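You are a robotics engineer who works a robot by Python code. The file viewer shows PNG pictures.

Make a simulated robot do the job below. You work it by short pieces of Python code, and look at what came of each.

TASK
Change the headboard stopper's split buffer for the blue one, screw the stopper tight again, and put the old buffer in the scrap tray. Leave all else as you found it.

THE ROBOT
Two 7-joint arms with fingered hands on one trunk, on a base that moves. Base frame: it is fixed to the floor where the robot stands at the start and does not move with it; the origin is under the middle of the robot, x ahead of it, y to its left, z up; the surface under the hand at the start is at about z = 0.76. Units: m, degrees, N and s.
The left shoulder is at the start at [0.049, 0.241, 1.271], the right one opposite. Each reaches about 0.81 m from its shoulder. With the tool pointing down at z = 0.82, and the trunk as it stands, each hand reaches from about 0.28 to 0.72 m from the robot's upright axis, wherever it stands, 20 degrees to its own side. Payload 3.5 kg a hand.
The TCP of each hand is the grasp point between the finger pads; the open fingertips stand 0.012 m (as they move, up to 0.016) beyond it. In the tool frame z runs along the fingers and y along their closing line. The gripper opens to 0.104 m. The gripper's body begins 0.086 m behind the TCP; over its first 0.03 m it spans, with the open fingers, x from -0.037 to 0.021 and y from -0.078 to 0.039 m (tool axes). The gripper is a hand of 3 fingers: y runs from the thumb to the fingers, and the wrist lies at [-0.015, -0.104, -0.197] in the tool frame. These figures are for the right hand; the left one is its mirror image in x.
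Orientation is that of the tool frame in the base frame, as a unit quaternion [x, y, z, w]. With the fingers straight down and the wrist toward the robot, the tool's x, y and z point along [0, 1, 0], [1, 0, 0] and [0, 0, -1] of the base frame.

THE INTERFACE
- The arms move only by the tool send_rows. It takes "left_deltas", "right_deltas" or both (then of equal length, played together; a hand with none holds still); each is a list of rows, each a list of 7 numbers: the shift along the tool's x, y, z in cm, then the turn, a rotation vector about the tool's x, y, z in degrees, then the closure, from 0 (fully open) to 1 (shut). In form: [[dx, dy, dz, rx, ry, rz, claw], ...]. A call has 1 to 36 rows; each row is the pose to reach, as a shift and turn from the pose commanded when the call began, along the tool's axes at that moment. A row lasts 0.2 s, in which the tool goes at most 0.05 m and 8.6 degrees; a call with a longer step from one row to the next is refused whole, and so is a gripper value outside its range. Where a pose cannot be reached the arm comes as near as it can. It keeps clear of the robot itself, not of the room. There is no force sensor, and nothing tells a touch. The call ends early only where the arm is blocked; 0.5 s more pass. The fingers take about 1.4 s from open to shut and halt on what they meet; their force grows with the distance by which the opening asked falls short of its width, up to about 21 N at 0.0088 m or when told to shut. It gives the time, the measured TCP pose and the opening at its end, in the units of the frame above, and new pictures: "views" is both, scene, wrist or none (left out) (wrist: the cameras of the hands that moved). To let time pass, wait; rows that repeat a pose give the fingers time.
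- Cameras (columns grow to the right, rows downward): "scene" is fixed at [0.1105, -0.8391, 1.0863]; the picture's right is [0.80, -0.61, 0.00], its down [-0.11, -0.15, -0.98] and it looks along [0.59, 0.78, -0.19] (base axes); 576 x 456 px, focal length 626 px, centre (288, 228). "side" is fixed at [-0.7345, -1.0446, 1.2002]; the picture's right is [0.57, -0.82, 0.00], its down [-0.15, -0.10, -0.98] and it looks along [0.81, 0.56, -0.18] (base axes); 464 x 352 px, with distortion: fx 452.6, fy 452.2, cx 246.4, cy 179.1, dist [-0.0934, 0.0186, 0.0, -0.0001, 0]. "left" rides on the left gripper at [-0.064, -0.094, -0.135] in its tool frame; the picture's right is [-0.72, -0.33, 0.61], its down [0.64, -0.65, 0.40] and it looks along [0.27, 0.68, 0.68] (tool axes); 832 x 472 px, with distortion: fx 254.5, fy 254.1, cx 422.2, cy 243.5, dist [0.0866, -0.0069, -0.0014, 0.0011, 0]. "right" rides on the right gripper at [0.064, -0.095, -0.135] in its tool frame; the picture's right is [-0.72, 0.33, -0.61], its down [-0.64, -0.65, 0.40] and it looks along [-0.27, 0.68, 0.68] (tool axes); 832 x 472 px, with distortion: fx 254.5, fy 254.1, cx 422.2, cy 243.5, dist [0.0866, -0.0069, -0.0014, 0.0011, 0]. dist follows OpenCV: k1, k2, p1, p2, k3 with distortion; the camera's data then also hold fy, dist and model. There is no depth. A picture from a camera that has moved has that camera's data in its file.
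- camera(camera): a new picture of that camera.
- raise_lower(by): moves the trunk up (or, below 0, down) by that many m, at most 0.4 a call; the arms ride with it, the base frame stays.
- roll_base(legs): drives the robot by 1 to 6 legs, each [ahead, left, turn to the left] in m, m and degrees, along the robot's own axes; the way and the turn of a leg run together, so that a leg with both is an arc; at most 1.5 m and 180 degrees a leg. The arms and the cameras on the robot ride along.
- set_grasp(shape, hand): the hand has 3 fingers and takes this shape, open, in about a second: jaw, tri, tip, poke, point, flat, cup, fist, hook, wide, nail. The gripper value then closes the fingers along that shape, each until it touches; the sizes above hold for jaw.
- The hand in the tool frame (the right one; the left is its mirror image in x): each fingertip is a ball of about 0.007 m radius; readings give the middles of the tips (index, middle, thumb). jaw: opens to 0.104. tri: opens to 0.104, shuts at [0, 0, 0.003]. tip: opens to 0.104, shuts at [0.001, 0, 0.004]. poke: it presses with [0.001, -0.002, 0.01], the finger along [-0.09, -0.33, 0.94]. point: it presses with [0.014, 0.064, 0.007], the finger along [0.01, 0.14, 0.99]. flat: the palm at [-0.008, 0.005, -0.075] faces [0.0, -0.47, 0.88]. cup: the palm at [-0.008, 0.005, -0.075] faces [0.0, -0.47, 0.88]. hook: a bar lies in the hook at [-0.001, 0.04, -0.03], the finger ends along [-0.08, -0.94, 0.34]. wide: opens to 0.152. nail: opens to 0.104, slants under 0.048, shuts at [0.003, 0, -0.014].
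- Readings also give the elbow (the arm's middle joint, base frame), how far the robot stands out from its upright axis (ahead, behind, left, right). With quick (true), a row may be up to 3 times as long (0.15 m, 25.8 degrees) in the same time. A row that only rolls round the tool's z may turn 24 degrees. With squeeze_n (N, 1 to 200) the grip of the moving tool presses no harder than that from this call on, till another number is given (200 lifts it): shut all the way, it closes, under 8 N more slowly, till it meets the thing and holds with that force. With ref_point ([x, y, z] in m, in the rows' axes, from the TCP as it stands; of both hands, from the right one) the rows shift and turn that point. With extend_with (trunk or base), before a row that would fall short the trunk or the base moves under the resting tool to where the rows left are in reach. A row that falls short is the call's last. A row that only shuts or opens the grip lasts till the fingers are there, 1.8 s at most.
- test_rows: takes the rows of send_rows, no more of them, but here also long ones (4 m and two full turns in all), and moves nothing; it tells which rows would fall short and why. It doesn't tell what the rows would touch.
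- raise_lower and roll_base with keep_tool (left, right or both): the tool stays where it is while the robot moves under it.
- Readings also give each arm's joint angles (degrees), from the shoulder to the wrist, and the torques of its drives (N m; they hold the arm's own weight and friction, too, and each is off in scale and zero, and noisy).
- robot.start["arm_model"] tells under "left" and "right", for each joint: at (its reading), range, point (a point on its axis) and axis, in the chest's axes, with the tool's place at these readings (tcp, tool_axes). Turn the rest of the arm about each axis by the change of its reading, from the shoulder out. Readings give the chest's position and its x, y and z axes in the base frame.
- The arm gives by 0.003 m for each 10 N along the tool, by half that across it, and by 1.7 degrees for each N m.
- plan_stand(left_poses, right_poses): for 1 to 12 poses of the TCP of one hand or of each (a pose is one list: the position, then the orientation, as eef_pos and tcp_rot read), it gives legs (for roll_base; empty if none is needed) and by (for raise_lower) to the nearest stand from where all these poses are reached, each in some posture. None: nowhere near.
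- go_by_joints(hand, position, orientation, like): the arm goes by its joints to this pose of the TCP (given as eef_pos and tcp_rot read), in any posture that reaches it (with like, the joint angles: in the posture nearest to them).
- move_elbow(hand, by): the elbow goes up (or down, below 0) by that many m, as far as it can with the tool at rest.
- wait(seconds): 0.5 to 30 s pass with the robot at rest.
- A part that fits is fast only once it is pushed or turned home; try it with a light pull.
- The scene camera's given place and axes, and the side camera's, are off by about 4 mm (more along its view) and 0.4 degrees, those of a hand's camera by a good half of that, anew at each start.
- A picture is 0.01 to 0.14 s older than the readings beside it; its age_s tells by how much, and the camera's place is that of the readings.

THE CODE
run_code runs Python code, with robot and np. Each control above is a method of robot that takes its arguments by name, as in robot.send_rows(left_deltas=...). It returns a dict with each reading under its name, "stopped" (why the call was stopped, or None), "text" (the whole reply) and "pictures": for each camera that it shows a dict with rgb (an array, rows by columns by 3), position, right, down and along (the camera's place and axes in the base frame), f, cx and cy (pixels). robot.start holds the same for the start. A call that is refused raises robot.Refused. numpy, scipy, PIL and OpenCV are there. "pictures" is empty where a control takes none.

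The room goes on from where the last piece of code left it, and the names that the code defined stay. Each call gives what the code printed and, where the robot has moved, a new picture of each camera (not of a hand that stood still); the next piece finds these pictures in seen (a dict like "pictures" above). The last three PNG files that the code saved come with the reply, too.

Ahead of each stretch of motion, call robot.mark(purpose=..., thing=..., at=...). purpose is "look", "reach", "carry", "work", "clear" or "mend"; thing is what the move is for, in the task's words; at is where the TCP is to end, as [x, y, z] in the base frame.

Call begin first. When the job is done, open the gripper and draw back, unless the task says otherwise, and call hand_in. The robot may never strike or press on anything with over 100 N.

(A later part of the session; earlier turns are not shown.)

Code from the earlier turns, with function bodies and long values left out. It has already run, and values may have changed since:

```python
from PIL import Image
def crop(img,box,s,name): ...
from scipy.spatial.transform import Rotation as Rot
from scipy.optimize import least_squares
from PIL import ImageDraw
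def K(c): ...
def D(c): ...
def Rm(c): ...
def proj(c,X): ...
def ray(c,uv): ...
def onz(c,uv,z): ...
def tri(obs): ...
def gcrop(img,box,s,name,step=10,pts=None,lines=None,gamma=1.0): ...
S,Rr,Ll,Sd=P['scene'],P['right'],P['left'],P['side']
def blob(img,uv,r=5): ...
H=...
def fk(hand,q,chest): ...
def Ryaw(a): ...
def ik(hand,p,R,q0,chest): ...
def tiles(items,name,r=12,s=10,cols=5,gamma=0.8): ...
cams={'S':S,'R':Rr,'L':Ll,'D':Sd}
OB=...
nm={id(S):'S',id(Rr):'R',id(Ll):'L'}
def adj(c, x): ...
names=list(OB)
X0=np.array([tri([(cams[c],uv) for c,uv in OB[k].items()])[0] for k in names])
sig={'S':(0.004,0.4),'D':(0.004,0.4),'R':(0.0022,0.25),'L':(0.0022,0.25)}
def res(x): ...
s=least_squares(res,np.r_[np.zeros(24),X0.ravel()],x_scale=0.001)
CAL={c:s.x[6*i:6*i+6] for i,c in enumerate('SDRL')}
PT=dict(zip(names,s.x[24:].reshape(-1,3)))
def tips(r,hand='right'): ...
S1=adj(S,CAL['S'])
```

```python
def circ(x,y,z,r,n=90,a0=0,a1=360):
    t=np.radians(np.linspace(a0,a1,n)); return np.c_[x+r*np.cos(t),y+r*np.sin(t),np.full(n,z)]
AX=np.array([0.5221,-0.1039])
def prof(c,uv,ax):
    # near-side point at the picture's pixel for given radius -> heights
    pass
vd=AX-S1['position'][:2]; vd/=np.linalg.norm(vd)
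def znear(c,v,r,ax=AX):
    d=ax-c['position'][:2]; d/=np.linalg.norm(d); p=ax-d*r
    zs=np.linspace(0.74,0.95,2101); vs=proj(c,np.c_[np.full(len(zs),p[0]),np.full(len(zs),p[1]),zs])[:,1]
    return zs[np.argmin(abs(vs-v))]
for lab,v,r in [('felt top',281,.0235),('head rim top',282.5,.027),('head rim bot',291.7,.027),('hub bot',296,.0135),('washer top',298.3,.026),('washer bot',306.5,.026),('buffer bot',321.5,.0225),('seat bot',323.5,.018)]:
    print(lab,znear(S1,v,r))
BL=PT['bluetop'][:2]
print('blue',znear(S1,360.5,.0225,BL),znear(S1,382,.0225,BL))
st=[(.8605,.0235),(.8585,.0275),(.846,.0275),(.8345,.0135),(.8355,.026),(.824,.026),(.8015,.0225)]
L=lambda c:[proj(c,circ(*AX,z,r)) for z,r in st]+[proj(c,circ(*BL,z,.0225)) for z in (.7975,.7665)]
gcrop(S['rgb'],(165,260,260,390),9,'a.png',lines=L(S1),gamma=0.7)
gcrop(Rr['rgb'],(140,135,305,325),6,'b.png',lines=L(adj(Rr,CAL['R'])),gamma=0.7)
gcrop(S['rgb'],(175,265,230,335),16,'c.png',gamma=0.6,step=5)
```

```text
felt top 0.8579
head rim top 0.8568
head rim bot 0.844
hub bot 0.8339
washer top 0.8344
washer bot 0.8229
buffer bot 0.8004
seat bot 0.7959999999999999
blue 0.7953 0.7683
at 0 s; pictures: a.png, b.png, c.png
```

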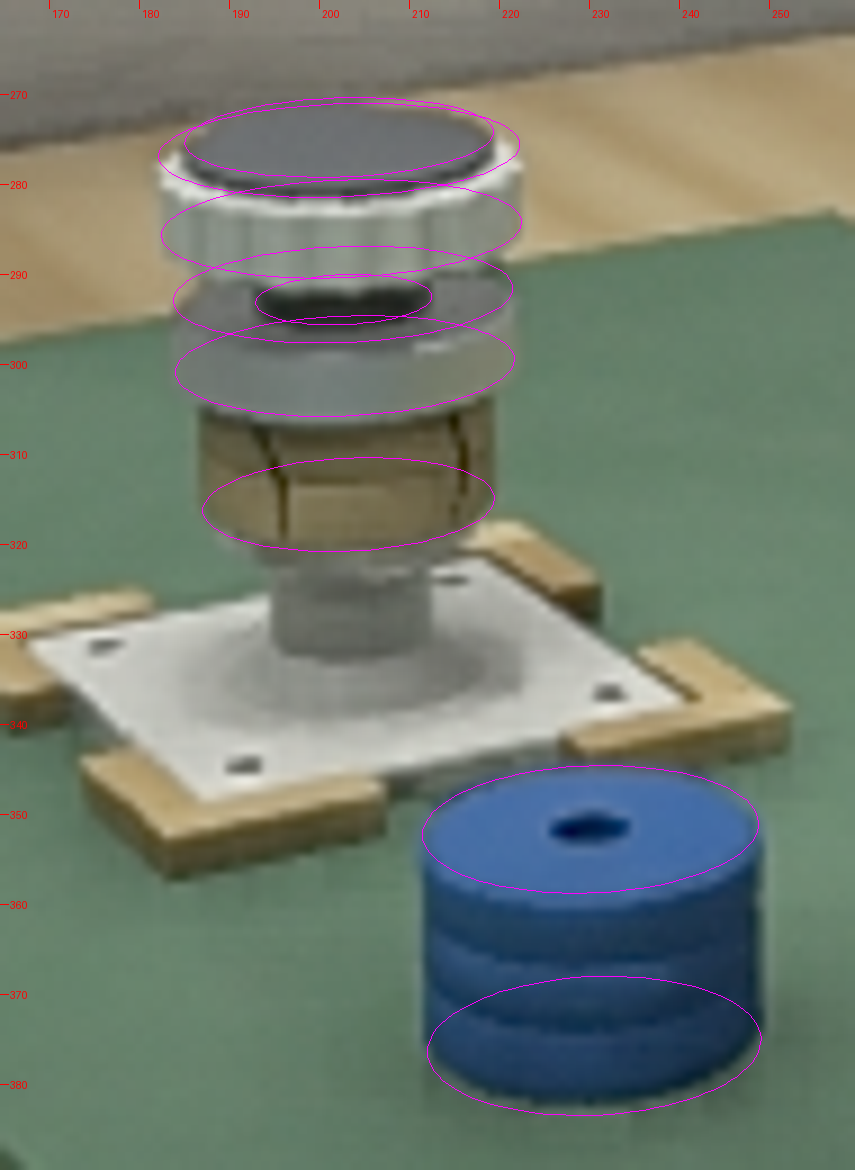

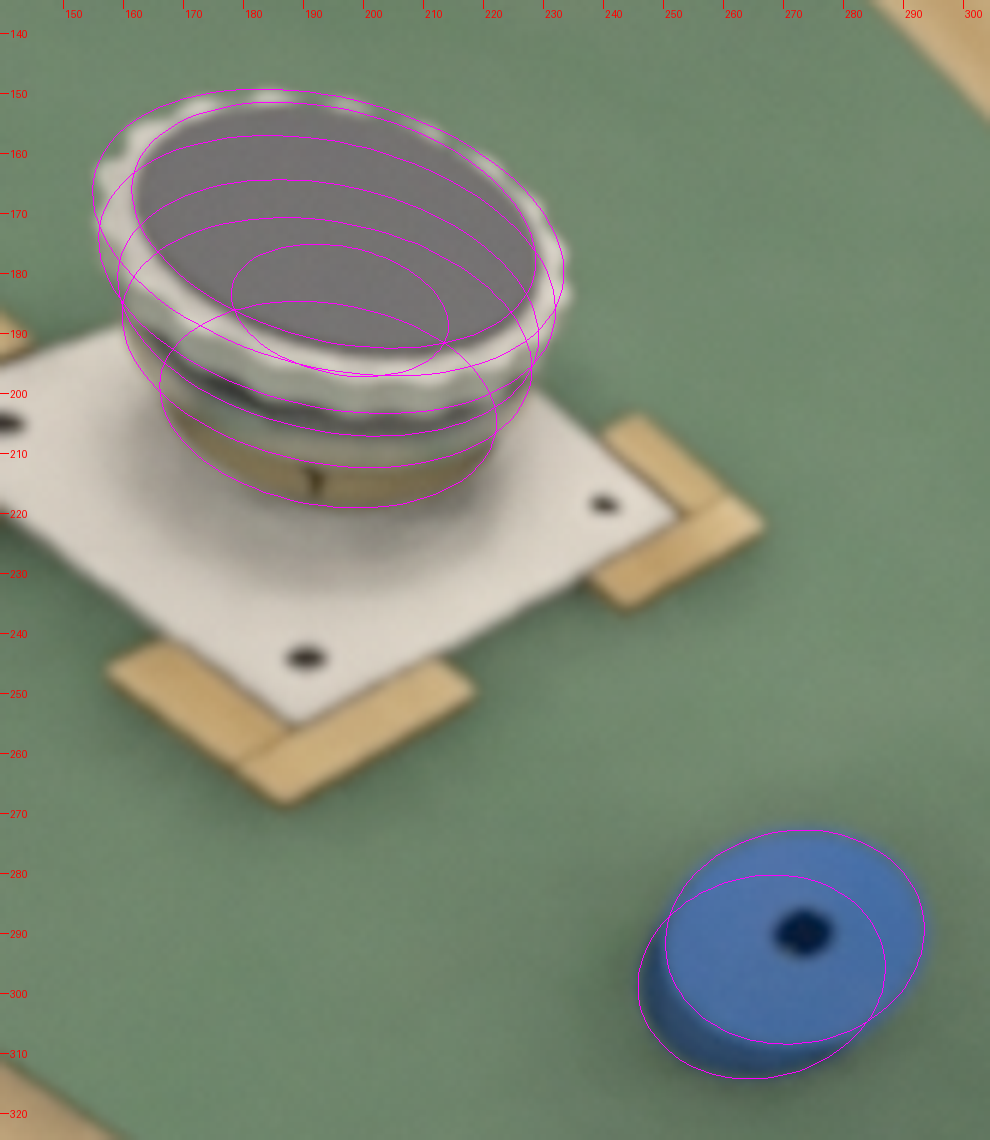

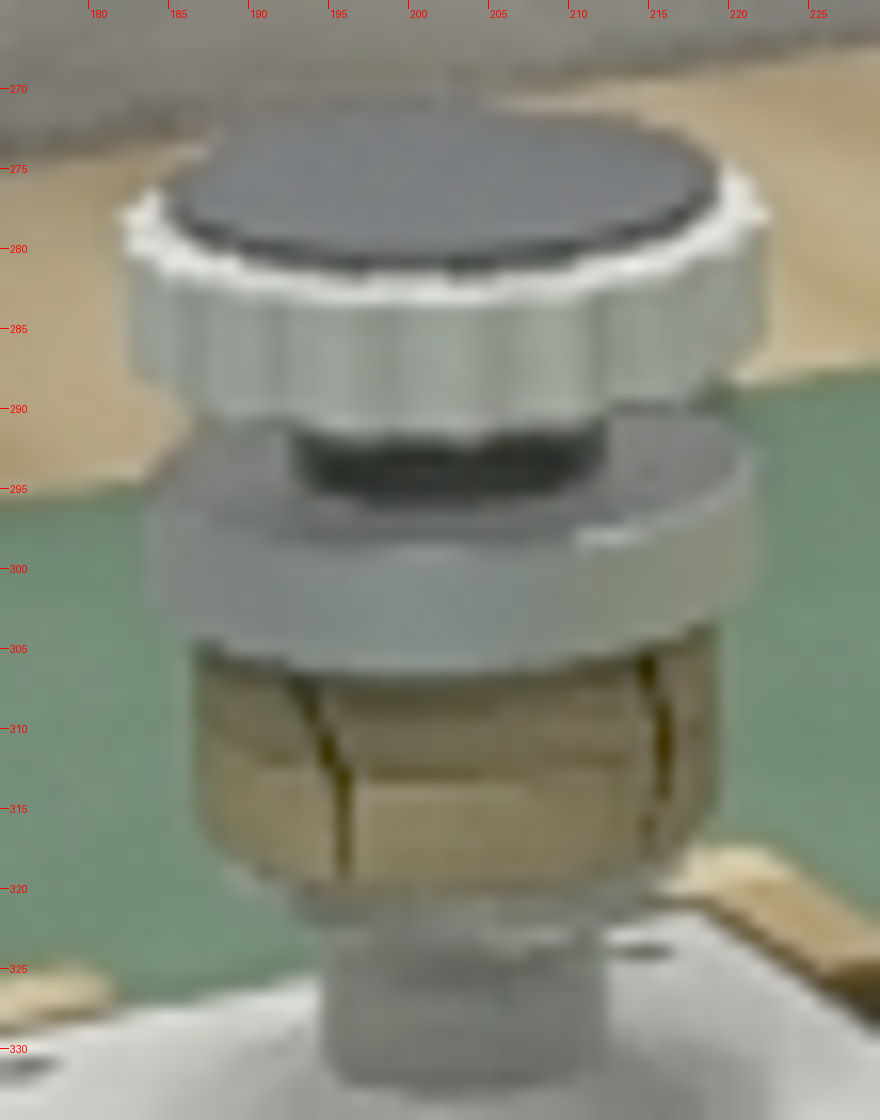

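```python
from scipy.interpolate import PchipInterpolator
CMD={'p':np.array(robot.start['right_eef_pos'],float),'a':0.0,'c':0.0}
LOG=[]
GC=np.array([-0.002,0.0,0.0])   # where a round thing's axis sits in the tool frame
def tcp_for(xy,z,a,g=None):
    g=GC if g is None else g
    return np.array([xy[0],xy[1],z])-Ryaw(a)@np.array([g[0],g[1],0])
def mkrows(poses):
    Rc=Ryaw(CMD['a']); rows=[]
    for p,a,c in poses:
        rows.append([*(Rc.T@(p-CMD['p'])*100),0.0,0.0,-(a-CMD['a']),float(np.clip(c,0,1))])
    return [[float(x) for x in r] for r in rows]
def brief(r):
    R=Rot.from_quat(r['right_tcp_rot']).as_matrix()
    e=np.degrees(Rot.from_matrix(R@Ryaw(CMD['a']).T).as_rotvec())
    print(f"t={r['time']} stopped={r['stopped']} pos={r['right_eef_pos']} err_mm={((np.array(r['right_eef_pos'])-CMD['p'])*1000).round(1)} yaw={CMD['a']:.1f} roterr={e.round(2)} w={r['right_grip_width']}")
    print('  tips',r['right_fingertips'],'q',r['right_joint angles'],'tau',r['right_joint torques'],'chest',r['chest position'])
def play(poses,views='both',**kw):
    r=robot.send_rows(right_deltas=mkrows(poses),views=views,**kw)
    CMD.update(p=np.array(poses[-1][0]),a=poses[-1][1],c=poses[-1][2])
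    r['cmd']=dict(CMD); LOG.append(r); brief(r)
    if r['stopped']: print(r['text']); raise RuntimeError('stopped')
    return r
def path(wps,vmax=0.035,amax=8.0,n=None,start=None):
    # flowing path through waypoints (p,a,c), eased at both ends
    s0=start or (CMD['p'],CMD['a'],CMD['c'])
    W=np.array([[*p,a,c] for p,a,c in [s0]+list(wps)],float)
    seg=np.maximum(np.maximum(np.linalg.norm(np.diff(W[:,:3],axis=0),axis=1)/vmax,abs(np.diff(W[:,3]))/amax),1e-3)
    t=np.r_[0,np.cumsum(seg)]; f=PchipInterpolator(t,W)
    N=n or int(np.ceil(t[-1]))+1
    while True:
        v=np.ones(N)
        if N>=4: v[0]=v[-1]=0.5
        u=np.cumsum(v)/v.sum()*t[-1]; Q=f(u); dQ=np.diff(np.vstack([W[0],Q]),axis=0)
        if np.linalg.norm(dQ[:,:3],axis=1).max()<0.048 and abs(dQ[:,3]).max()<8.5: break
        N+=1
    return [(q[:3],q[3],q[4]) for q in Q]
def turn(xy,z0,z1,a0,a1,c,step=8.3,g=None):
    n=int(np.ceil(abs(a1-a0)/step))
    return [(tcp_for(xy,z0+(z1-z0)*k/n,a0+(a1-a0)*k/n,g),a0+(a1-a0)*k/n,c) for k in range(1,n+1)]
ps=[(tcp_for(AX,0.89,-60),-60,0.3),(tcp_for(AX,0.855,-60),-60,0.3)]+turn(AX,.855,.855,-60,110,0.3,step=17)
print(robot.test_rows(right_deltas=mkrows(ps))['text'])
ps=[(tcp_for(AX,0.89,-75),-75,0.3),(tcp_for(AX,0.855,-75),-75,0.3)]+turn(AX,.855,.855,-75,105,0.3,step=18)
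print(robot.test_rows(right_deltas=mkrows(ps))['text'])
```

```text
every row is in reach
right fingertips at the last pose, as now bent (base frame): [[0.495, -0.052, 0.851], [0.51, -0.045, 0.85], [0.541, -0.16, 0.852]]
every row is in reach
right fingertips at the last pose, as now bent (base frame): [[0.5, -0.05, 0.851], [0.516, -0.044, 0.85], [0.536, -0.161, 0.852]]
at 0 s; pictures: scene, side
```

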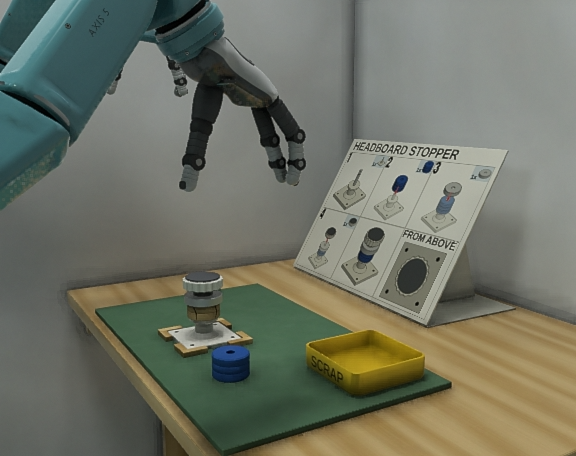

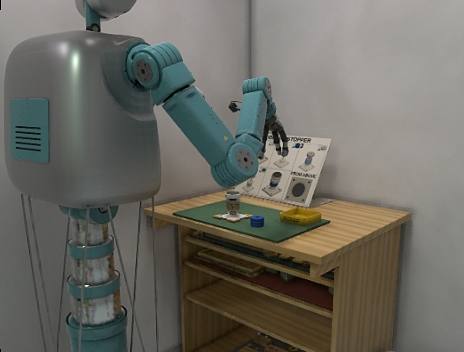

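```python
robot.mark(purpose='reach',thing="stopper's head",at=[float(x) for x in tcp_for(AX,0.854,-65)])
r=play(path([(np.array([0.505,-0.15,0.925]),-48,0.2),(tcp_for(AX,0.884,-65),-65,0.28)]))
print(r['text'])
```

```text
t=2.5 stopped=None pos=[0.5223, -0.1023, 0.886] err_mm=[-1.6  0.8  2. ] yaw=-65.0 roterr=[-0.36  0.04  0.07] w=0.0741
  tips [[0.0061, 0.0441, 0.0041], [-0.0113, 0.0442, 0.0042], [0.0006, -0.045, 0.0027]] q [41.6, -7.5, -38.4, 69.2, -20.8, -109.0, 93.7] tau [10.1, -2.63, 1.3, 6.13, -0.38, 0.09, -0.02] chest [0.0285, 0.0006, 1.2732]
time: 2.5
left_eef_pos: [0.5372, 0.0759, 1.1187]
left_tcp_rot: [0.707, 0.707, 0.0, 0.0]
left_grip_width: 0.1033
left_shape: jaw
left_fingertips: [[-0.0061, 0.0578, 0.0031], [0.0113, 0.0596, 0.0047], [-0.0004, -0.0595, 0.0021]]
left_joint angles: [55.3, -3.6, -25.3, 101.0, 2.8, -114.9, 26.6]
left_joint torques: [12.79, -2.23, 3.25, 4.46, -0.22, 0.63, 0.13]
left_elbow: [0.2979, 0.2075, 1.1018]
right_eef_pos: [0.5223, -0.1023, 0.886]
right_tcp_rot: [0.976, 0.217, -0.001, 0.003]
right_grip_width: 0.0741
right_shape: jaw
right_fingertips: [[0.0061, 0.0441, 0.0041], [-0.0113, 0.0442, 0.0042], [0.0006, -0.045, 0.0027]]
right_joint angles: [41.6, -7.5, -38.4, 69.2, -20.8, -109.0, 93.7]
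right_joint torques: [10.1, -2.63, 1.3, 6.13, -0.38, 0.09, -0.02]
right_elbow: [0.2452, -0.1845, 1.0492]
right joints allow a turn about the tool's z of: [40.0, -190.0]
trunk travel left (down, up): [-0.367, 0.387]
robot x, y, heading: [0.0008, 0.003, -0.0]
stands out: [0.612, 0.24, 0.297, 0.3]
chest position: [0.0285, 0.0006, 1.2732]
chest axes: [[0.9968, 0.0, -0.0802], [0.0, 1.0, 0.0], [0.0802, 0.0, 0.9968]]
at 3 s; pictures: scene, right, side
```

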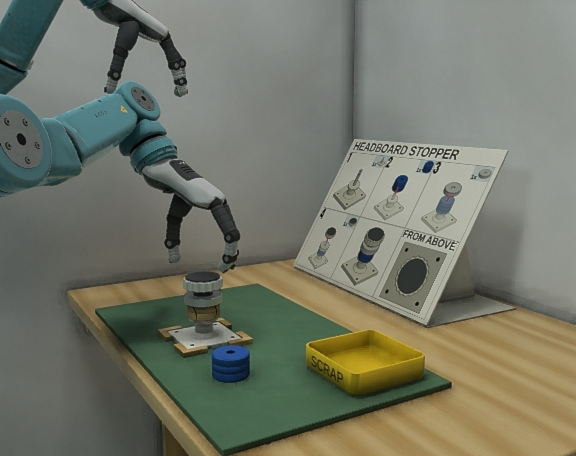

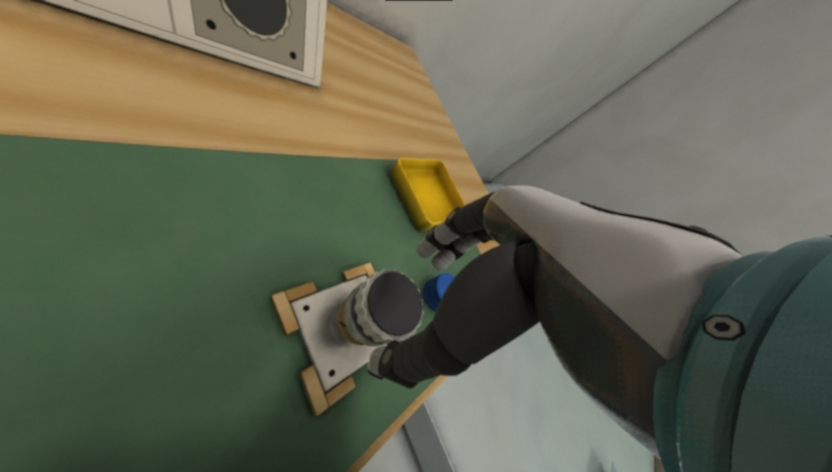

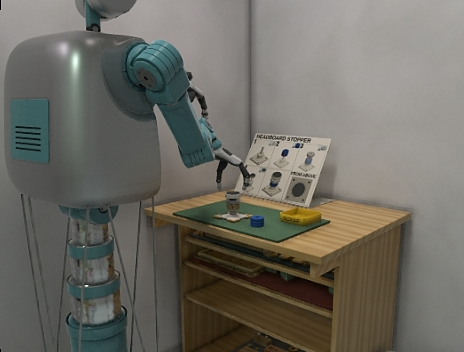

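```python
from scipy.ndimage import map_coordinates, gaussian_filter
def RC(p): return adj(p,CAL['R'])
def SC(p): return adj(p,CAL['S'])
def edges(c,x,y,z,r,a0=0,a1=360,n=72,w=3.0,chan=None,sign=0,mask=None):
    img=c['rgb'].astype(float); g=img.mean(2) if chan is None else img@np.array(chan,float)
    C=circ(x,y,z,r,n,a0,a1); U=proj(c,C); 
    t=np.radians(np.linspace(a0,a1,n)); T=proj(c,C+1e-4*np.c_[-np.sin(t),np.cos(t),0*t])-U
    Nn=np.c_[T[:,1],-T[:,0]];Nn/=np.linalg.norm(Nn,axis=1)[:,None]
    out=proj(c,circ(x,y,z,r+1e-4,n,a0,a1))-U; Nn*=np.sign((out*Nn).sum(1))[:,None]
    s=np.arange(-w,w+.01,.1); E=[];St=[]
    for u,nn in zip(U,Nn):
        pr=map_coordinates(g,[u[1]+s*nn[1],u[0]+s*nn[0]],order=3)
        d=np.gradient(gaussian_filter(pr,4,mode='nearest'))*10
        d=abs(d) if sign==0 else d*sign
        k=np.argmax(d)
        if 2<k<len(s)-3 and (mask is None or mask(u)): E.append(u+s[k]*nn);St.append(d[k])
    return np.array(E),np.array(St)
def fitcirc(c,x,y,z,r,fix_r=False,it=3,thr=0.35,**kw):
    w0=kw.pop('w',4.0)
    for i in range(it):
        E,St=edges(c,x,y,z,r,w=w0 if i==0 else 2.5,**kw); E=E[St>thr*np.percentile(St,80)]
        Q=onz(c,E,z)[:,:2]
        f=lambda v:(np.linalg.norm(Q-v[:2],axis=1)-(r if fix_r else v[2]))*1000
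        s=least_squares(f,[x,y,r],loss='cauchy',f_scale=0.3,x_scale=1e-3); x,y=s.x[:2]
        if not fix_r: r=s.x[2]
    return np.array([x,y,r]),E,np.median(abs(s.fun))
c=RC(seen['right']); PIC1=c
v,E,e=fitcirc(c,*AX,0.859,0.0232,sign=1);print(v,len(E),e)
for nme,cc in (('R0',RC(Rr)),('L0',adj(Ll,CAL['L']))): print(nme,fitcirc(cc,*AX,0.859,0.0232,sign=1)[::2])
for k in 'AD':
    uv=blob(c['rgb'],proj(c,PT[k])[0],5); print(k,uv,uv-proj(c,PT[k])[0],onz(c,uv,PT[k][2])-PT[k])
st=[(.859,.0232),(.857,.0275),(.844,.0275),(.834,.026),(.823,.026),(.802,.0225)]
gcrop(c['rgb'],(265,225,475,420),5,'a.png',pts=list(E)+list(proj(c,[PT[k] for k in 'ABCD']))+list(proj(c,tips(r))),lines=[proj(c,circ(*AX,.859,.0232))],gamma=0.7)
gcrop(seen['scene']['rgb'],(150,220,260,340),8,'b.png',pts=proj(S1,tips(r)),gamma=0.7)
```

```text
[ 0.5239 -0.108   0.0244] 66 0.1460290238856788
R0 (array([ 0.5222, -0.1045,  0.0241]), np.float64(0.14450691344020106))
L0 (array([ 0.5222, -0.1038,  0.024 ]), np.float64(0.08922185799326368))
A [331.3185 373.4396] [ 1.9711 -3.5467] [ 0.0013 -0.0026  0.    ]
D [305.7193 308.2229] [ 2.2848 -4.0876] [ 0.0022 -0.0032  0.    ]
at 3 s; pictures: a.png, b.png
```

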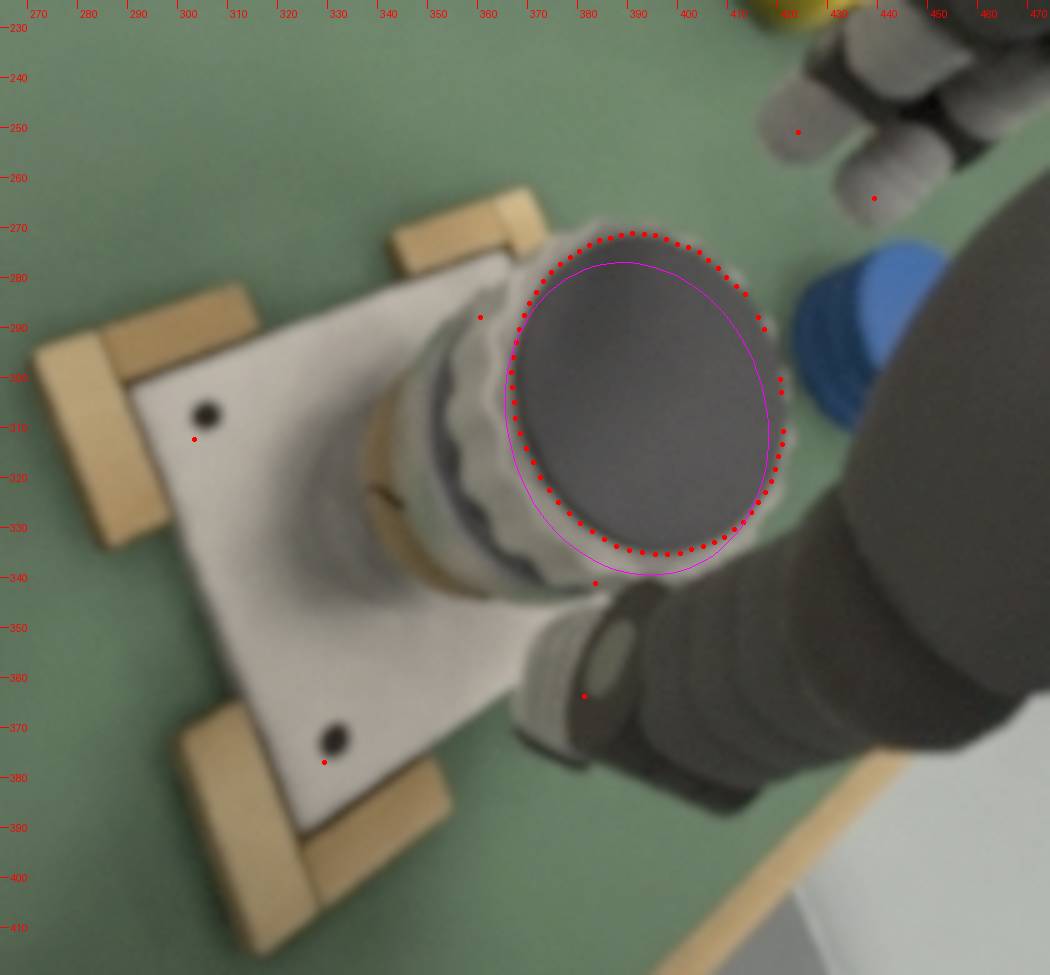

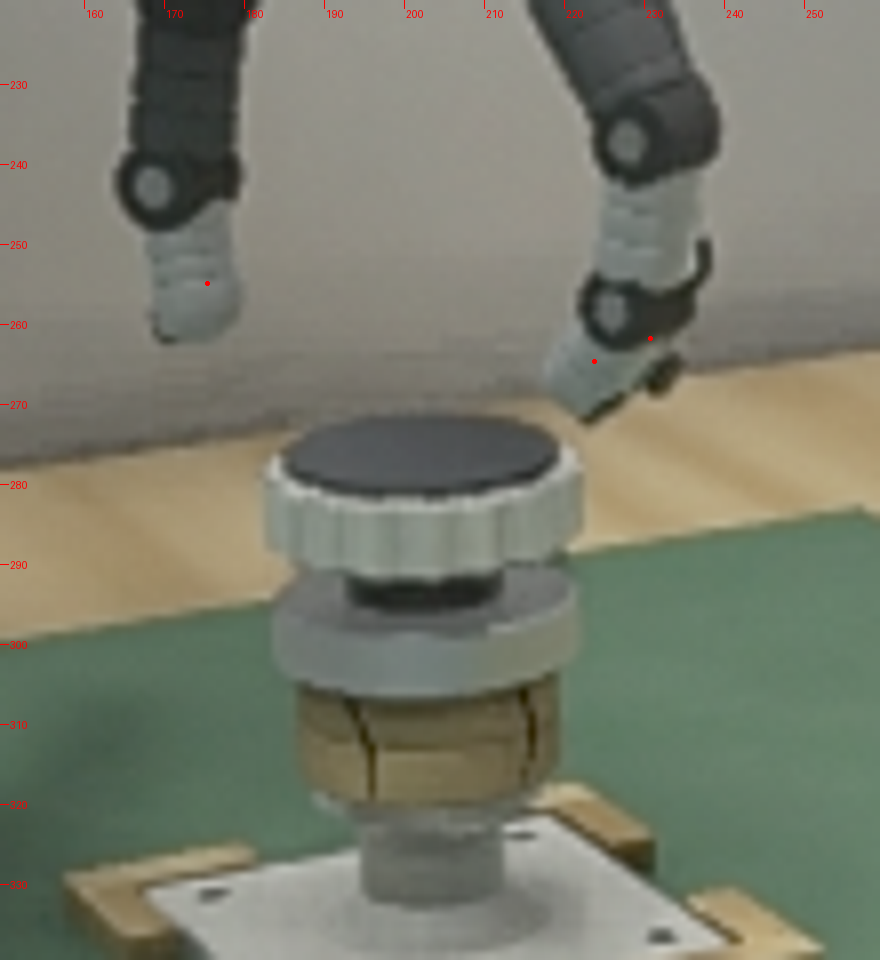

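```python
r2=robot.camera(camera='right'); print(r2.keys()); print(r2['text'][:900])
for p in (r['pictures']['right'],seen['right'],r2['pictures']['right']):
    print(p['position'],p['along'],p['age_s'],fitcirc(RC(p),*AX,0.859,0.024,sign=1,w=6)[0],fitcirc(p,*AX,0.859,0.024,sign=1,w=6)[0])
p=r2['pictures']['right']; c=RC(p)
tiles([(k,p['rgb'],proj(c,PT[k])[0]) for k in ['A','D','c_br']]+[('x',p['rgb'],(319,86.5))],'a.png')
Image.fromarray(p['rgb']).resize((1664,944),Image.BICUBIC).save('b.png')
```

```text
dict_keys(['stopped', 'text', 'taken', 'pictures'])
taken
[0.5413 0.0103 1.0215] [ 0.0457 -0.737  -0.6744] 0.043 [ 0.5239 -0.108   0.0244] [ 0.5222 -0.108   0.0244]
[0.5413 0.0103 1.0215] [ 0.0457 -0.737  -0.6744] 0.043 [ 0.5239 -0.108   0.0244] [ 0.5221 -0.1079  0.0244]
[0.5413 0.0103 1.0215] [ 0.0457 -0.737  -0.6744] 0.043 [ 0.524  -0.108   0.0244] [ 0.5222 -0.1079  0.0244]
at 3 s; pictures: a.png, b.png
```

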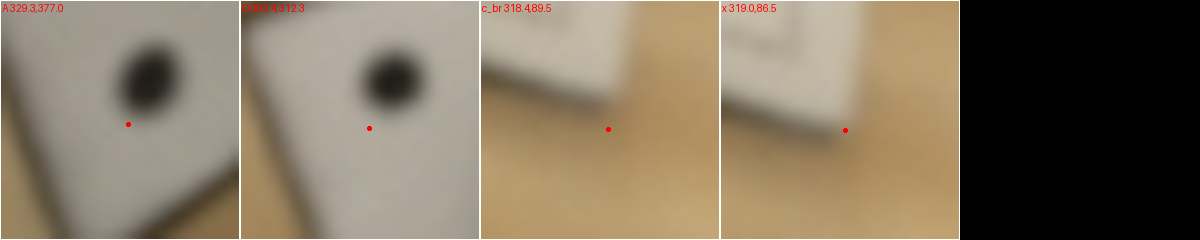

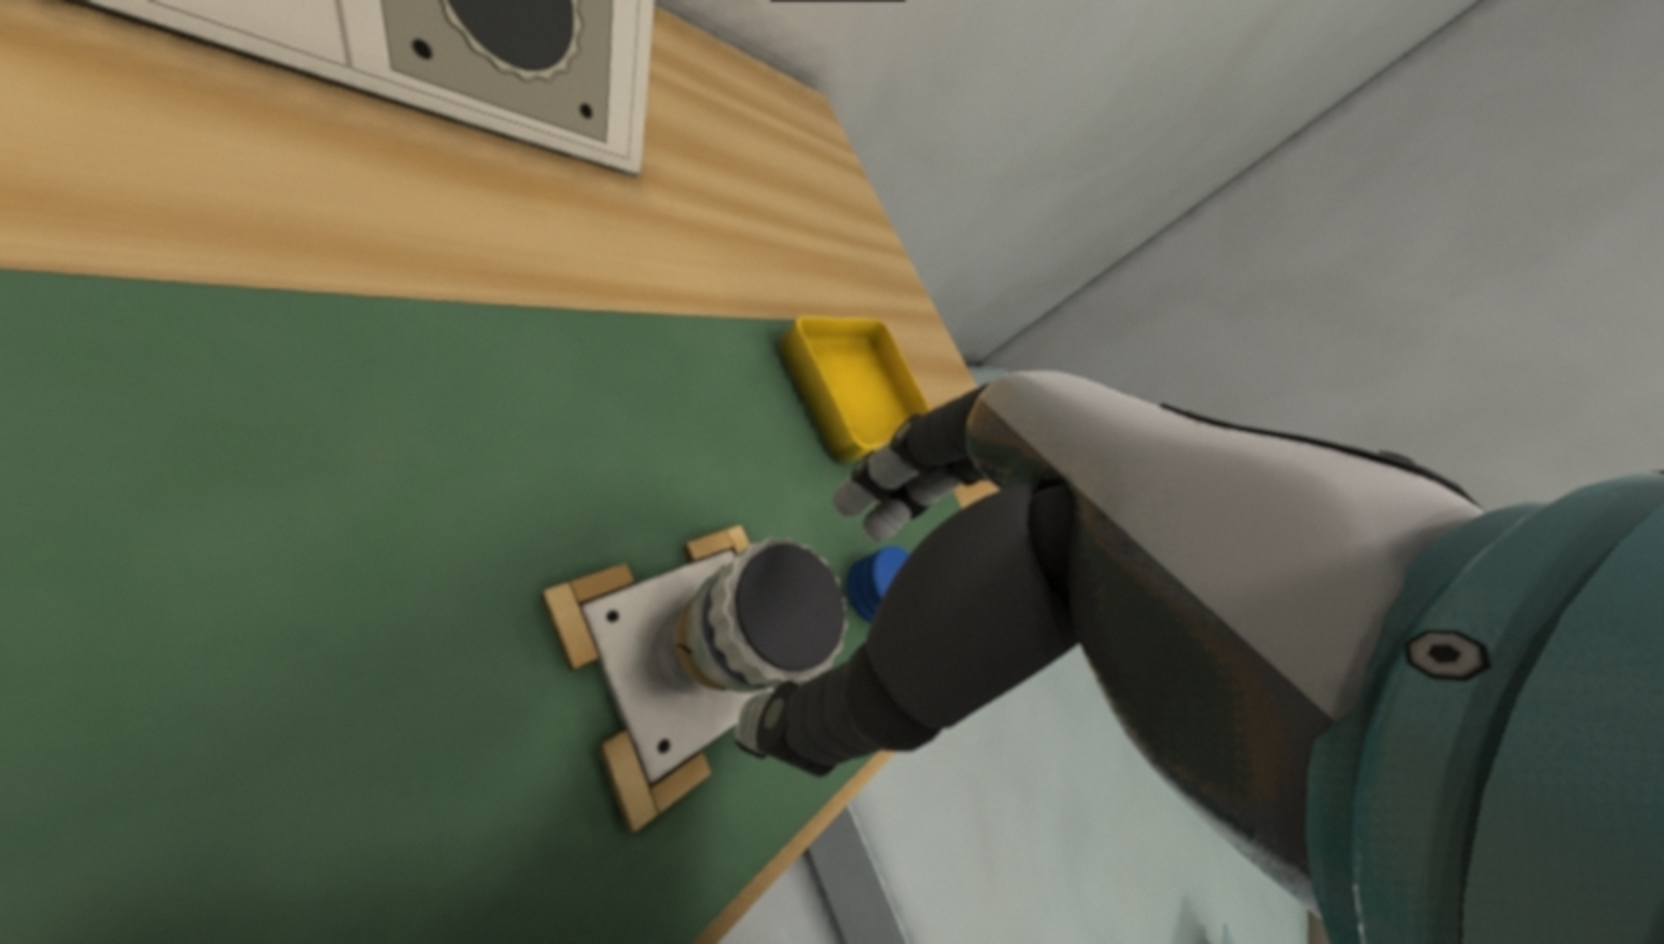

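```python
VIEWS=[]
for t in 'SDRL':
    VIEWS.append(dict(t=t,c=cams[t],o={k:(np.array(o[t],float),0.25 if len(k)==1 else 0.5) for k,o in OB.items() if t in o},circ={}))
VIEWS[2]['circ']['felt']=fitcirc(RC(Rr),*AX,0.859,0.024,sign=1)[1]
VIEWS[3]['circ']['felt']=fitcirc(adj(Ll,CAL['L']),*AX,0.859,0.024,sign=1)[1]
VIEWS[0]['o']['feltc']=(np.array([202.2,275.7]),0.5)
V=dict(t='R',c=p,o={'A':(np.array([331.32,373.44]),.25),'D':(np.array([305.72,308.22]),.25),'c_br':(np.array([319.6,86.7]),.5)},circ={'felt':fitcirc(c,0.5239,-0.108,0.859,0.024,sign=1)[1]})
VIEWS.append(V)
PT['feltc']=np.array([*AX,0.859]); RAD={'felt':0.024}
def BA(verbose=True):
    global CAL,PT,RAD,S1
    names=list(PT); rn=list(RAD); nv=len(VIEWS); o1=24; o2=o1+6*nv; o3=o2+3*len(names)
    def cam(x,j):
        v=VIEWS[j]; i='SDRL'.index(v['t']); return adj(v['c'],x[6*i:6*i+6]+x[o1+6*j:o1+6*j+6])
    def res(x):
        r=[]
        for i,t in enumerate('SDRL'):
            xx=x[6*i:6*i+6]; r+=list(xx[:3]/(np.array([1,1,1.7])*sig[t][0]))+list(np.degrees(xx[3:])/sig[t][1])
        X=dict(zip(names,x[o2:o3].reshape(-1,3)))
        for j,v in enumerate(VIEWS):
            xx=x[o1+6*j:o1+6*j+6]; k=1 if v['t'] in 'RL' else 0.01
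            r+=list(xx[:3]/(0.0005*k))+list(np.degrees(xx[3:])/(0.1*k))
            cc=cam(x,j); ks=list(v['o'])
            if ks:
                U=proj(cc,[X[k] for k in ks])
                for k,u in zip(ks,U): r+=list((u-v['o'][k][0])/v['o'][k][1])
            for k,E in v['circ'].items():
                ctr=X[k+'c']; Q=onz(cc,E[::3],ctr[2]); r+=list((np.linalg.norm(Q-ctr,axis=1)-x[o3+rn.index(k)])/0.0005)
        for ks in (['m1','m2','m3','m4'],list('ABCD'),['c_bl','c_br'],['c_tl','c_tr']):
            z=np.array([X[k][2] for k in ks]); r+=list((z-z.mean())/0.0002)
        r+=list((X['A']+X['C']-X['B']-X['D'])[:2]/0.0001)
        r+=list(((X['A']+X['C'])/2-X['feltc'])[:2]/0.0004)
        return np.array(r)
    x0=np.r_[np.concatenate([CAL[t] for t in 'SDRL']),np.zeros(6*nv),np.concatenate([PT[k] for k in names]),[RAD[k] for k in rn]]
    s=least_squares(res,x0,x_scale=0.001,loss='soft_l1',f_scale=2.0)
    CAL={t:s.x[6*i:6*i+6] for i,t in enumerate('SDRL')}; PT=dict(zip(names,s.x[o2:o3].reshape(-1,3))); RAD=dict(zip(rn,s.x[o3:])); S1=adj(S,CAL['S'])
    print('cost',s.cost)
    for t in CAL: print(t,CAL[t][:3]*1000,np.degrees(CAL[t][3:]))
    for j,v in enumerate(VIEWS):
        xx=s.x[o1+6*j:o1+6*j+6]; cc=cam(s.x,j)
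        print(v['t'],(xx[:3]*1000).round(1),np.degrees(xx[3:]).round(2),{k:tuple((proj(cc,PT[k])[0]-o[0]).round(1).tolist()) for k,o in v['o'].items()} if verbose else '')
    print({k:v.round(4).tolist() for k,v in PT.items()},RAD)
BA()
c=RC(p)
gcrop(c['rgb'],(265,225,475,420),5,'a.png',pts=list(proj(c,[PT[k] for k in 'ABCD']))+list(proj(c,tips(r))),lines=[proj(c,circ(*PT['feltc'],RAD['felt']))],gamma=0.7)
gcrop(seen['scene']['rgb'],(150,220,260,340),8,'b.png',pts=proj(S1,tips(r)),gamma=0.7)
```

```text
cost 29.131961622468133
S [ 0.8627  0.2314 -4.7129] [-0.0654  0.1156 -0.0581]
D [-0.6157 -1.2806  3.9814] [-0.158  -0.1616  0.161 ]
R [ 0.1335 -0.6939  1.0268] [-0.0963 -0.0201  0.0737]
L [ 2.892  -1.7954 -1.6633] [-0.0109  0.051  -0.0051]
S [ 0.  0. -0.] [-0.  0. -0.] {'m1': (-0.5, -0.1), 'm2': (0.1, 0.1), 'm3': (0.1, 0.2), 'm4': (-0.1, -0.1), 'c_tl': (0.1, -0.1), 'c_bl': (-0.1, -0.7), 'c_br': (-0.1, 0.2), 'c_tr': (-0.0, -0.1), 'A': (-0.1, 0.8), 'B': (0.1, -0.7), 'C': (-0.4, -0.4), 'D': (0.6, 0.5), 'bluetop': (0.1, -0.1), 'feltc': (0.3, 0.3)}
D [-0. -0.  0.] [-0. -0.  0.] {'m1': (-0.2, 0.1), 'm3': (-0.3, 0.1), 'm4': (-0.1, -0.5), 'c_br': (0.3, -0.1), 'c_tr': (0.0, 0.3), 'bluetop': (0.2, 0.1)}
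R [ 0.3 -0.4 -0.3] [0.   0.01 0.02] {'m2': (-0.2, 0.3), 'm3': (-0.1, -0.1), 'm4': (0.2, 0.1), 'c_br': (0.5, 0.3), 'c_tr': (0.1, -0.0), 'A': (-0.2, -0.1), 'B': (0.1, 0.1), 'C': (0.1, 0.1), 'bluetop': (-0.1, 0.1)}
L [ 0.1 -0.1 -0. ] [-0.    0.01 -0.  ] {'m1': (0.0, -0.4), 'm2': (-0.4, -0.1), 'c_tl': (0.1, 0.2), 'c_bl': (0.2, -0.1), 'c_br': (-0.3, 0.2), 'A': (-0.1, 0.0), 'B': (-0.0, 0.0), 'D': (-0.0, 0.2)}
R [-0.3  0.4  0.3] [-0.02 -0.02 -0.01] {'A': (0.1, -0.2), 'D': (-0.0, -0.0), 'c_br': (-0.1, 0.2)}
{'m1': [0.4501, 0.1226, 0.768], 'm2': [0.7472, 0.0878, 0.768], 'm3': [0.6876, -0.4057, 0.768], 'm4': [0.3903, -0.371, 0.768], 'c_tl': [1.0344, 0.1393, 1.0259], 'c_bl': [0.8874, 0.1615, 0.7667], 'c_br': [0.8233, -0.2511, 0.7668], 'c_tr': [0.9705, -0.275, 1.0259], 'A': [0.4964, -0.0732, 0.7777], 'B': [0.4892, -0.1328, 0.7774], 'C': [0.5485, -0.1399, 0.7775], 'D': [0.5557, -0.0803, 0.7777], 'bluetop': [0.4871, -0.2326, 0.7995], 'feltc': [0.5225, -0.1068, 0.8603]} {'felt': np.float64(0.023995627401025836)}
at 3 s; pictures: a.png, b.png
```

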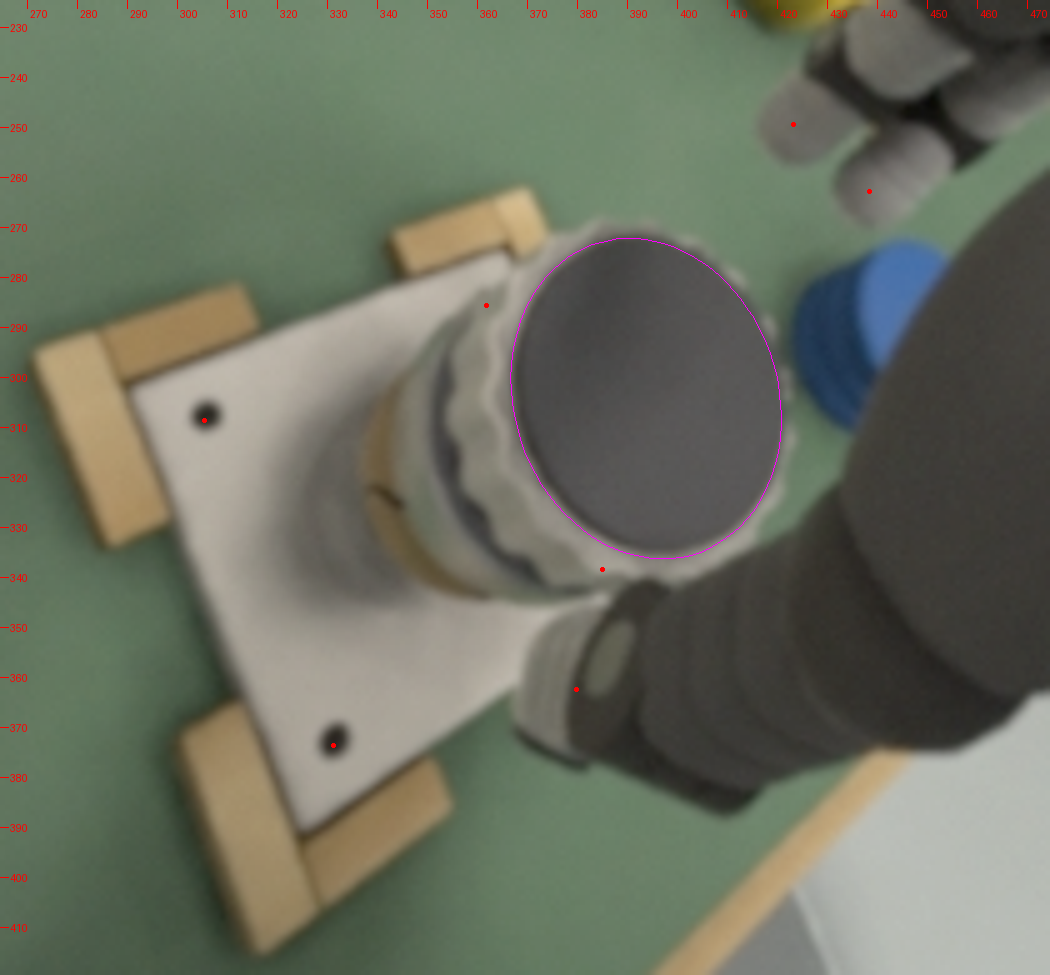

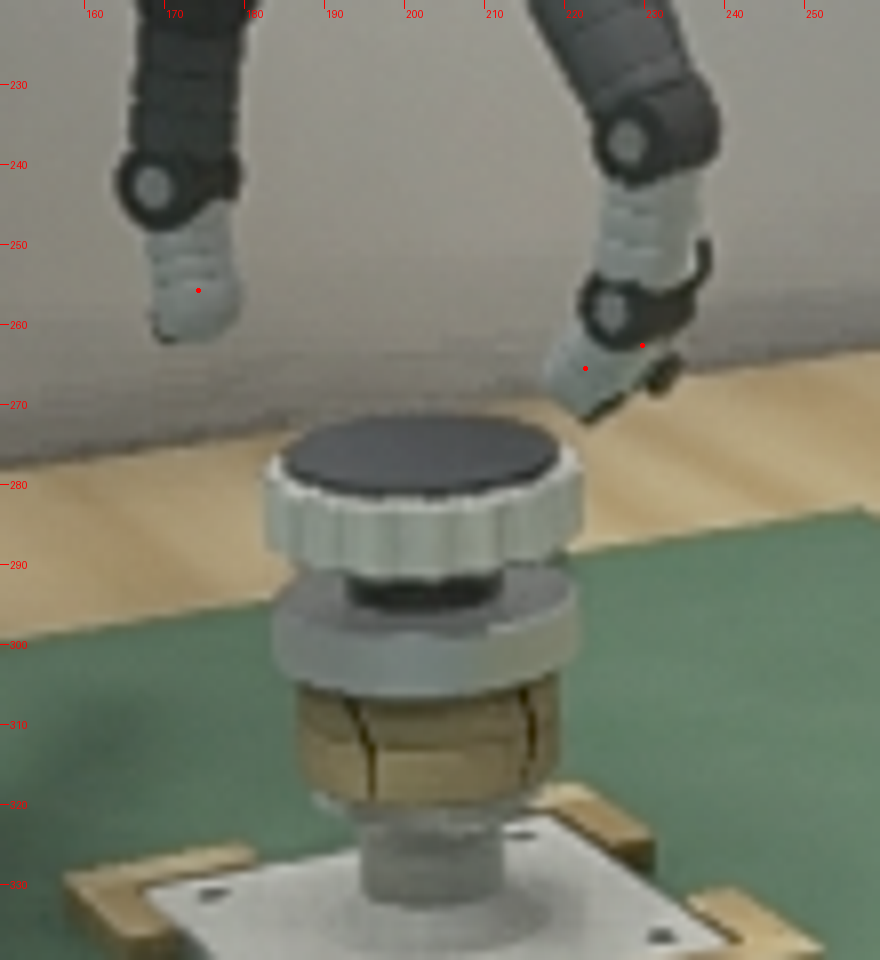

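```python
AX=np.array([0.5225,-0.1066])
def intool(r,X):
    R=Rot.from_quat(r['right_tcp_rot']).as_matrix(); return R.T@(np.array(X)-np.array(r['right_eef_pos']))
r=play(path([(tcp_for(AX,0.853,-65)+np.array([0.0007,-0.0004,0]),-65,0.28)],vmax=0.014))
c=RC(r['pictures']['right'])
v,E,e=fitcirc(c,*AX,0.860,0.024,sign=1,fix_r=True); print(v,e,len(E),intool(r,[*v[:2],.86]))
gcrop(c['rgb'],(285,215,495,410),5,'a.png',pts=list(E)+list(proj(c,[PT[k] for k in 'ABCD']))+list(proj(c,tips(r))),gamma=0.7)
gcrop(r['pictures']['scene']['rgb'],(150,230,260,350),8,'b.png',pts=proj(S1,tips(r)),gamma=0.7)
```

```text
t=3.8 stopped=None pos=[0.5252, -0.1051, 0.8525] err_mm=[ 0.2  1.1 -0.5] yaw=-65.0 roterr=[-0.14  0.09  0.18] w=0.0763
  tips [[0.0061, 0.0441, 0.0041], [-0.0113, 0.0442, 0.0042], [0.0006, -0.045, 0.0027]] q [43.2, -4.8, -44.7, 63.5, -13.4, -104.4, 100.2] tau [10.19, -2.44, 1.72, 6.19, -0.44, -0.03, 0.0] chest [0.0287, 0.0007, 1.2735]
[ 0.5235 -0.107   0.024 ] 0.20653268071495548 42 [-0.0024  0.001  -0.0075]
at 4 s; pictures: scene, right, side, a.png, b.png
```

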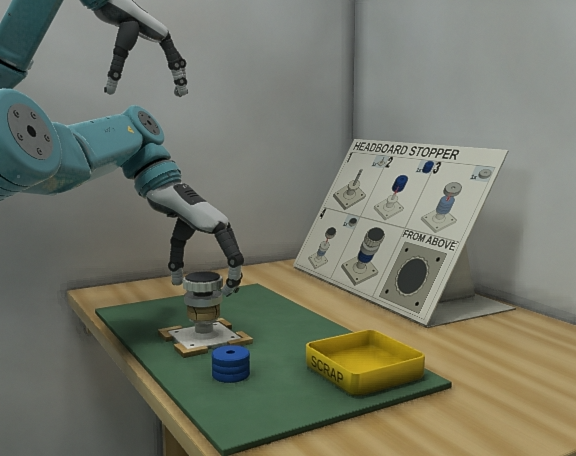

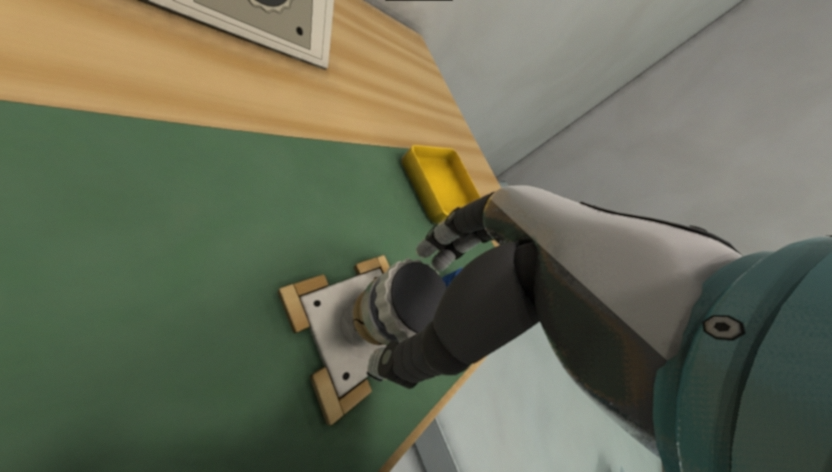

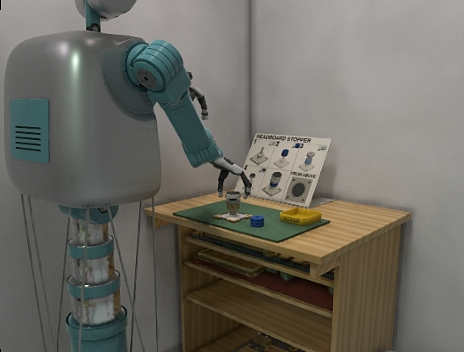

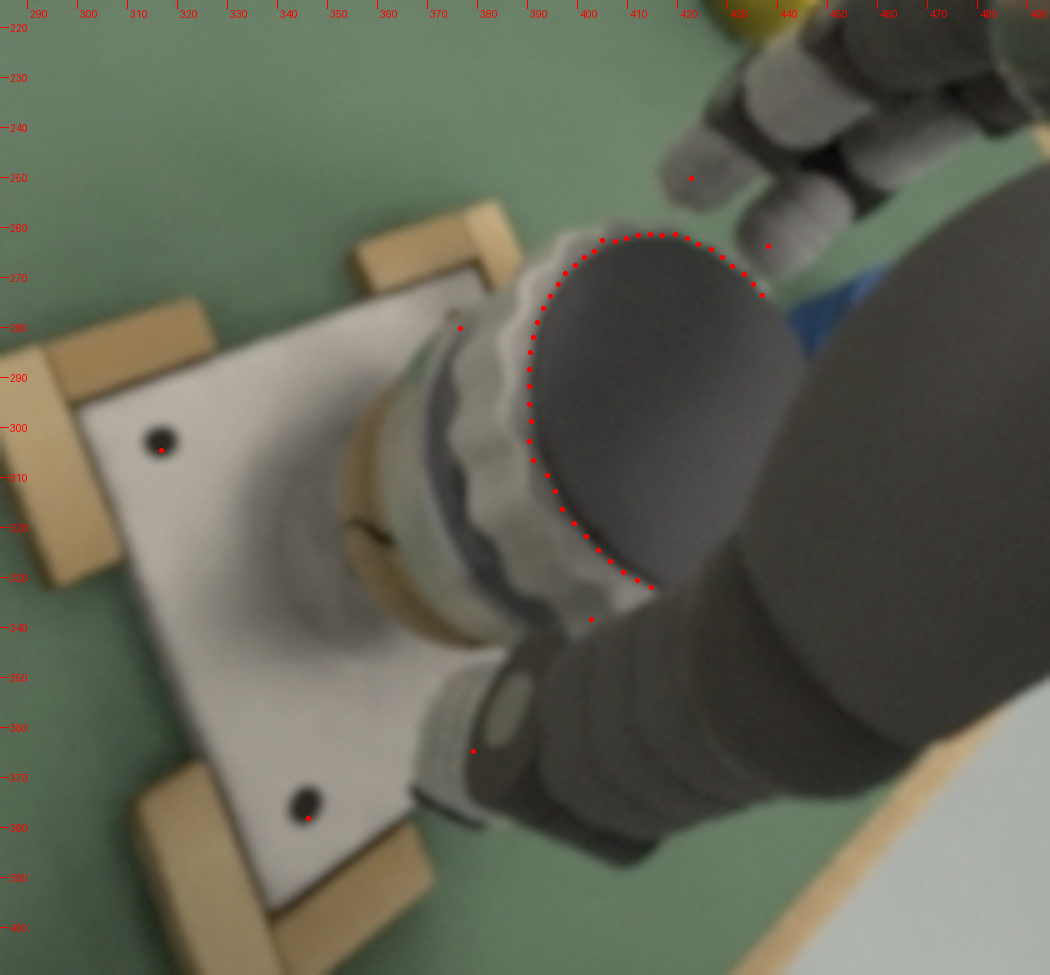

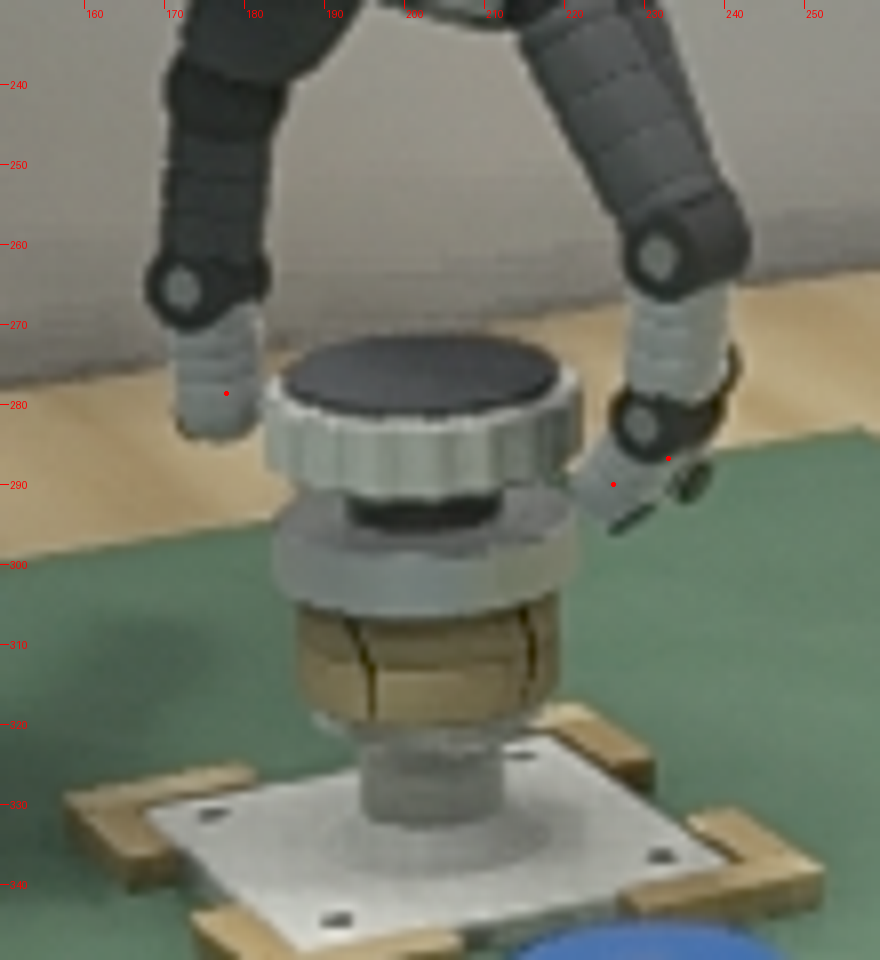

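```python
robot.mark(purpose='work',thing="stopper's head",at=[float(x) for x in tcp_for(AX,0.855,105)])
AX=np.array([0.5227,-0.1070])
p0=tcp_for(AX,0.8548,-65)
r=play([(p0,-65,0.38),(p0,-65,1.0)])
def look(r,box=(285,215,495,410),sb=(150,230,260,350),pts=[],lines=[],spts=[],slines=[]):
    c=RC(r['pictures']['right'])
    gcrop(c['rgb'],box,5,'a.png',pts=list(pts)+list(proj(c,tips(r))),lines=lines,gamma=0.7)
    gcrop(r['pictures']['scene']['rgb'],sb,8,'b.png',pts=list(spts)+list(proj(S1,tips(r))),lines=slines,gamma=0.7)
c=RC(r['pictures']['right'])
v,E,e=fitcirc(c,*AX,0.860,0.024,sign=1,fix_r=True); print(v,e,len(E),intool(r,[*v[:2],.86]))
look(r,pts=E)
```

```text
t=5.5 stopped=None pos=[0.5241, -0.1053, 0.854] err_mm=[-0.4  0.9 -0.8] yaw=-65.0 roterr=[-0.14  0.09  0.18] w=0.0474
  tips [[0.0054, 0.0297, 0.0041], [-0.012, 0.0314, 0.004], [-0.0003, -0.0318, 0.0027]] q [44.0, -3.9, -46.7, 64.0, -11.1, -105.1, 101.4] tau [10.32, -3.62, 1.47, 5.67, -0.32, -0.04, 0.06] chest [0.0288, 0.0006, 1.2733]
[ 0.5233 -0.105   0.024 ] 0.20278473145131024 39 [-0.0006 -0.0006 -0.006 ]
at 6 s; pictures: scene, right, side, a.png, b.png
```

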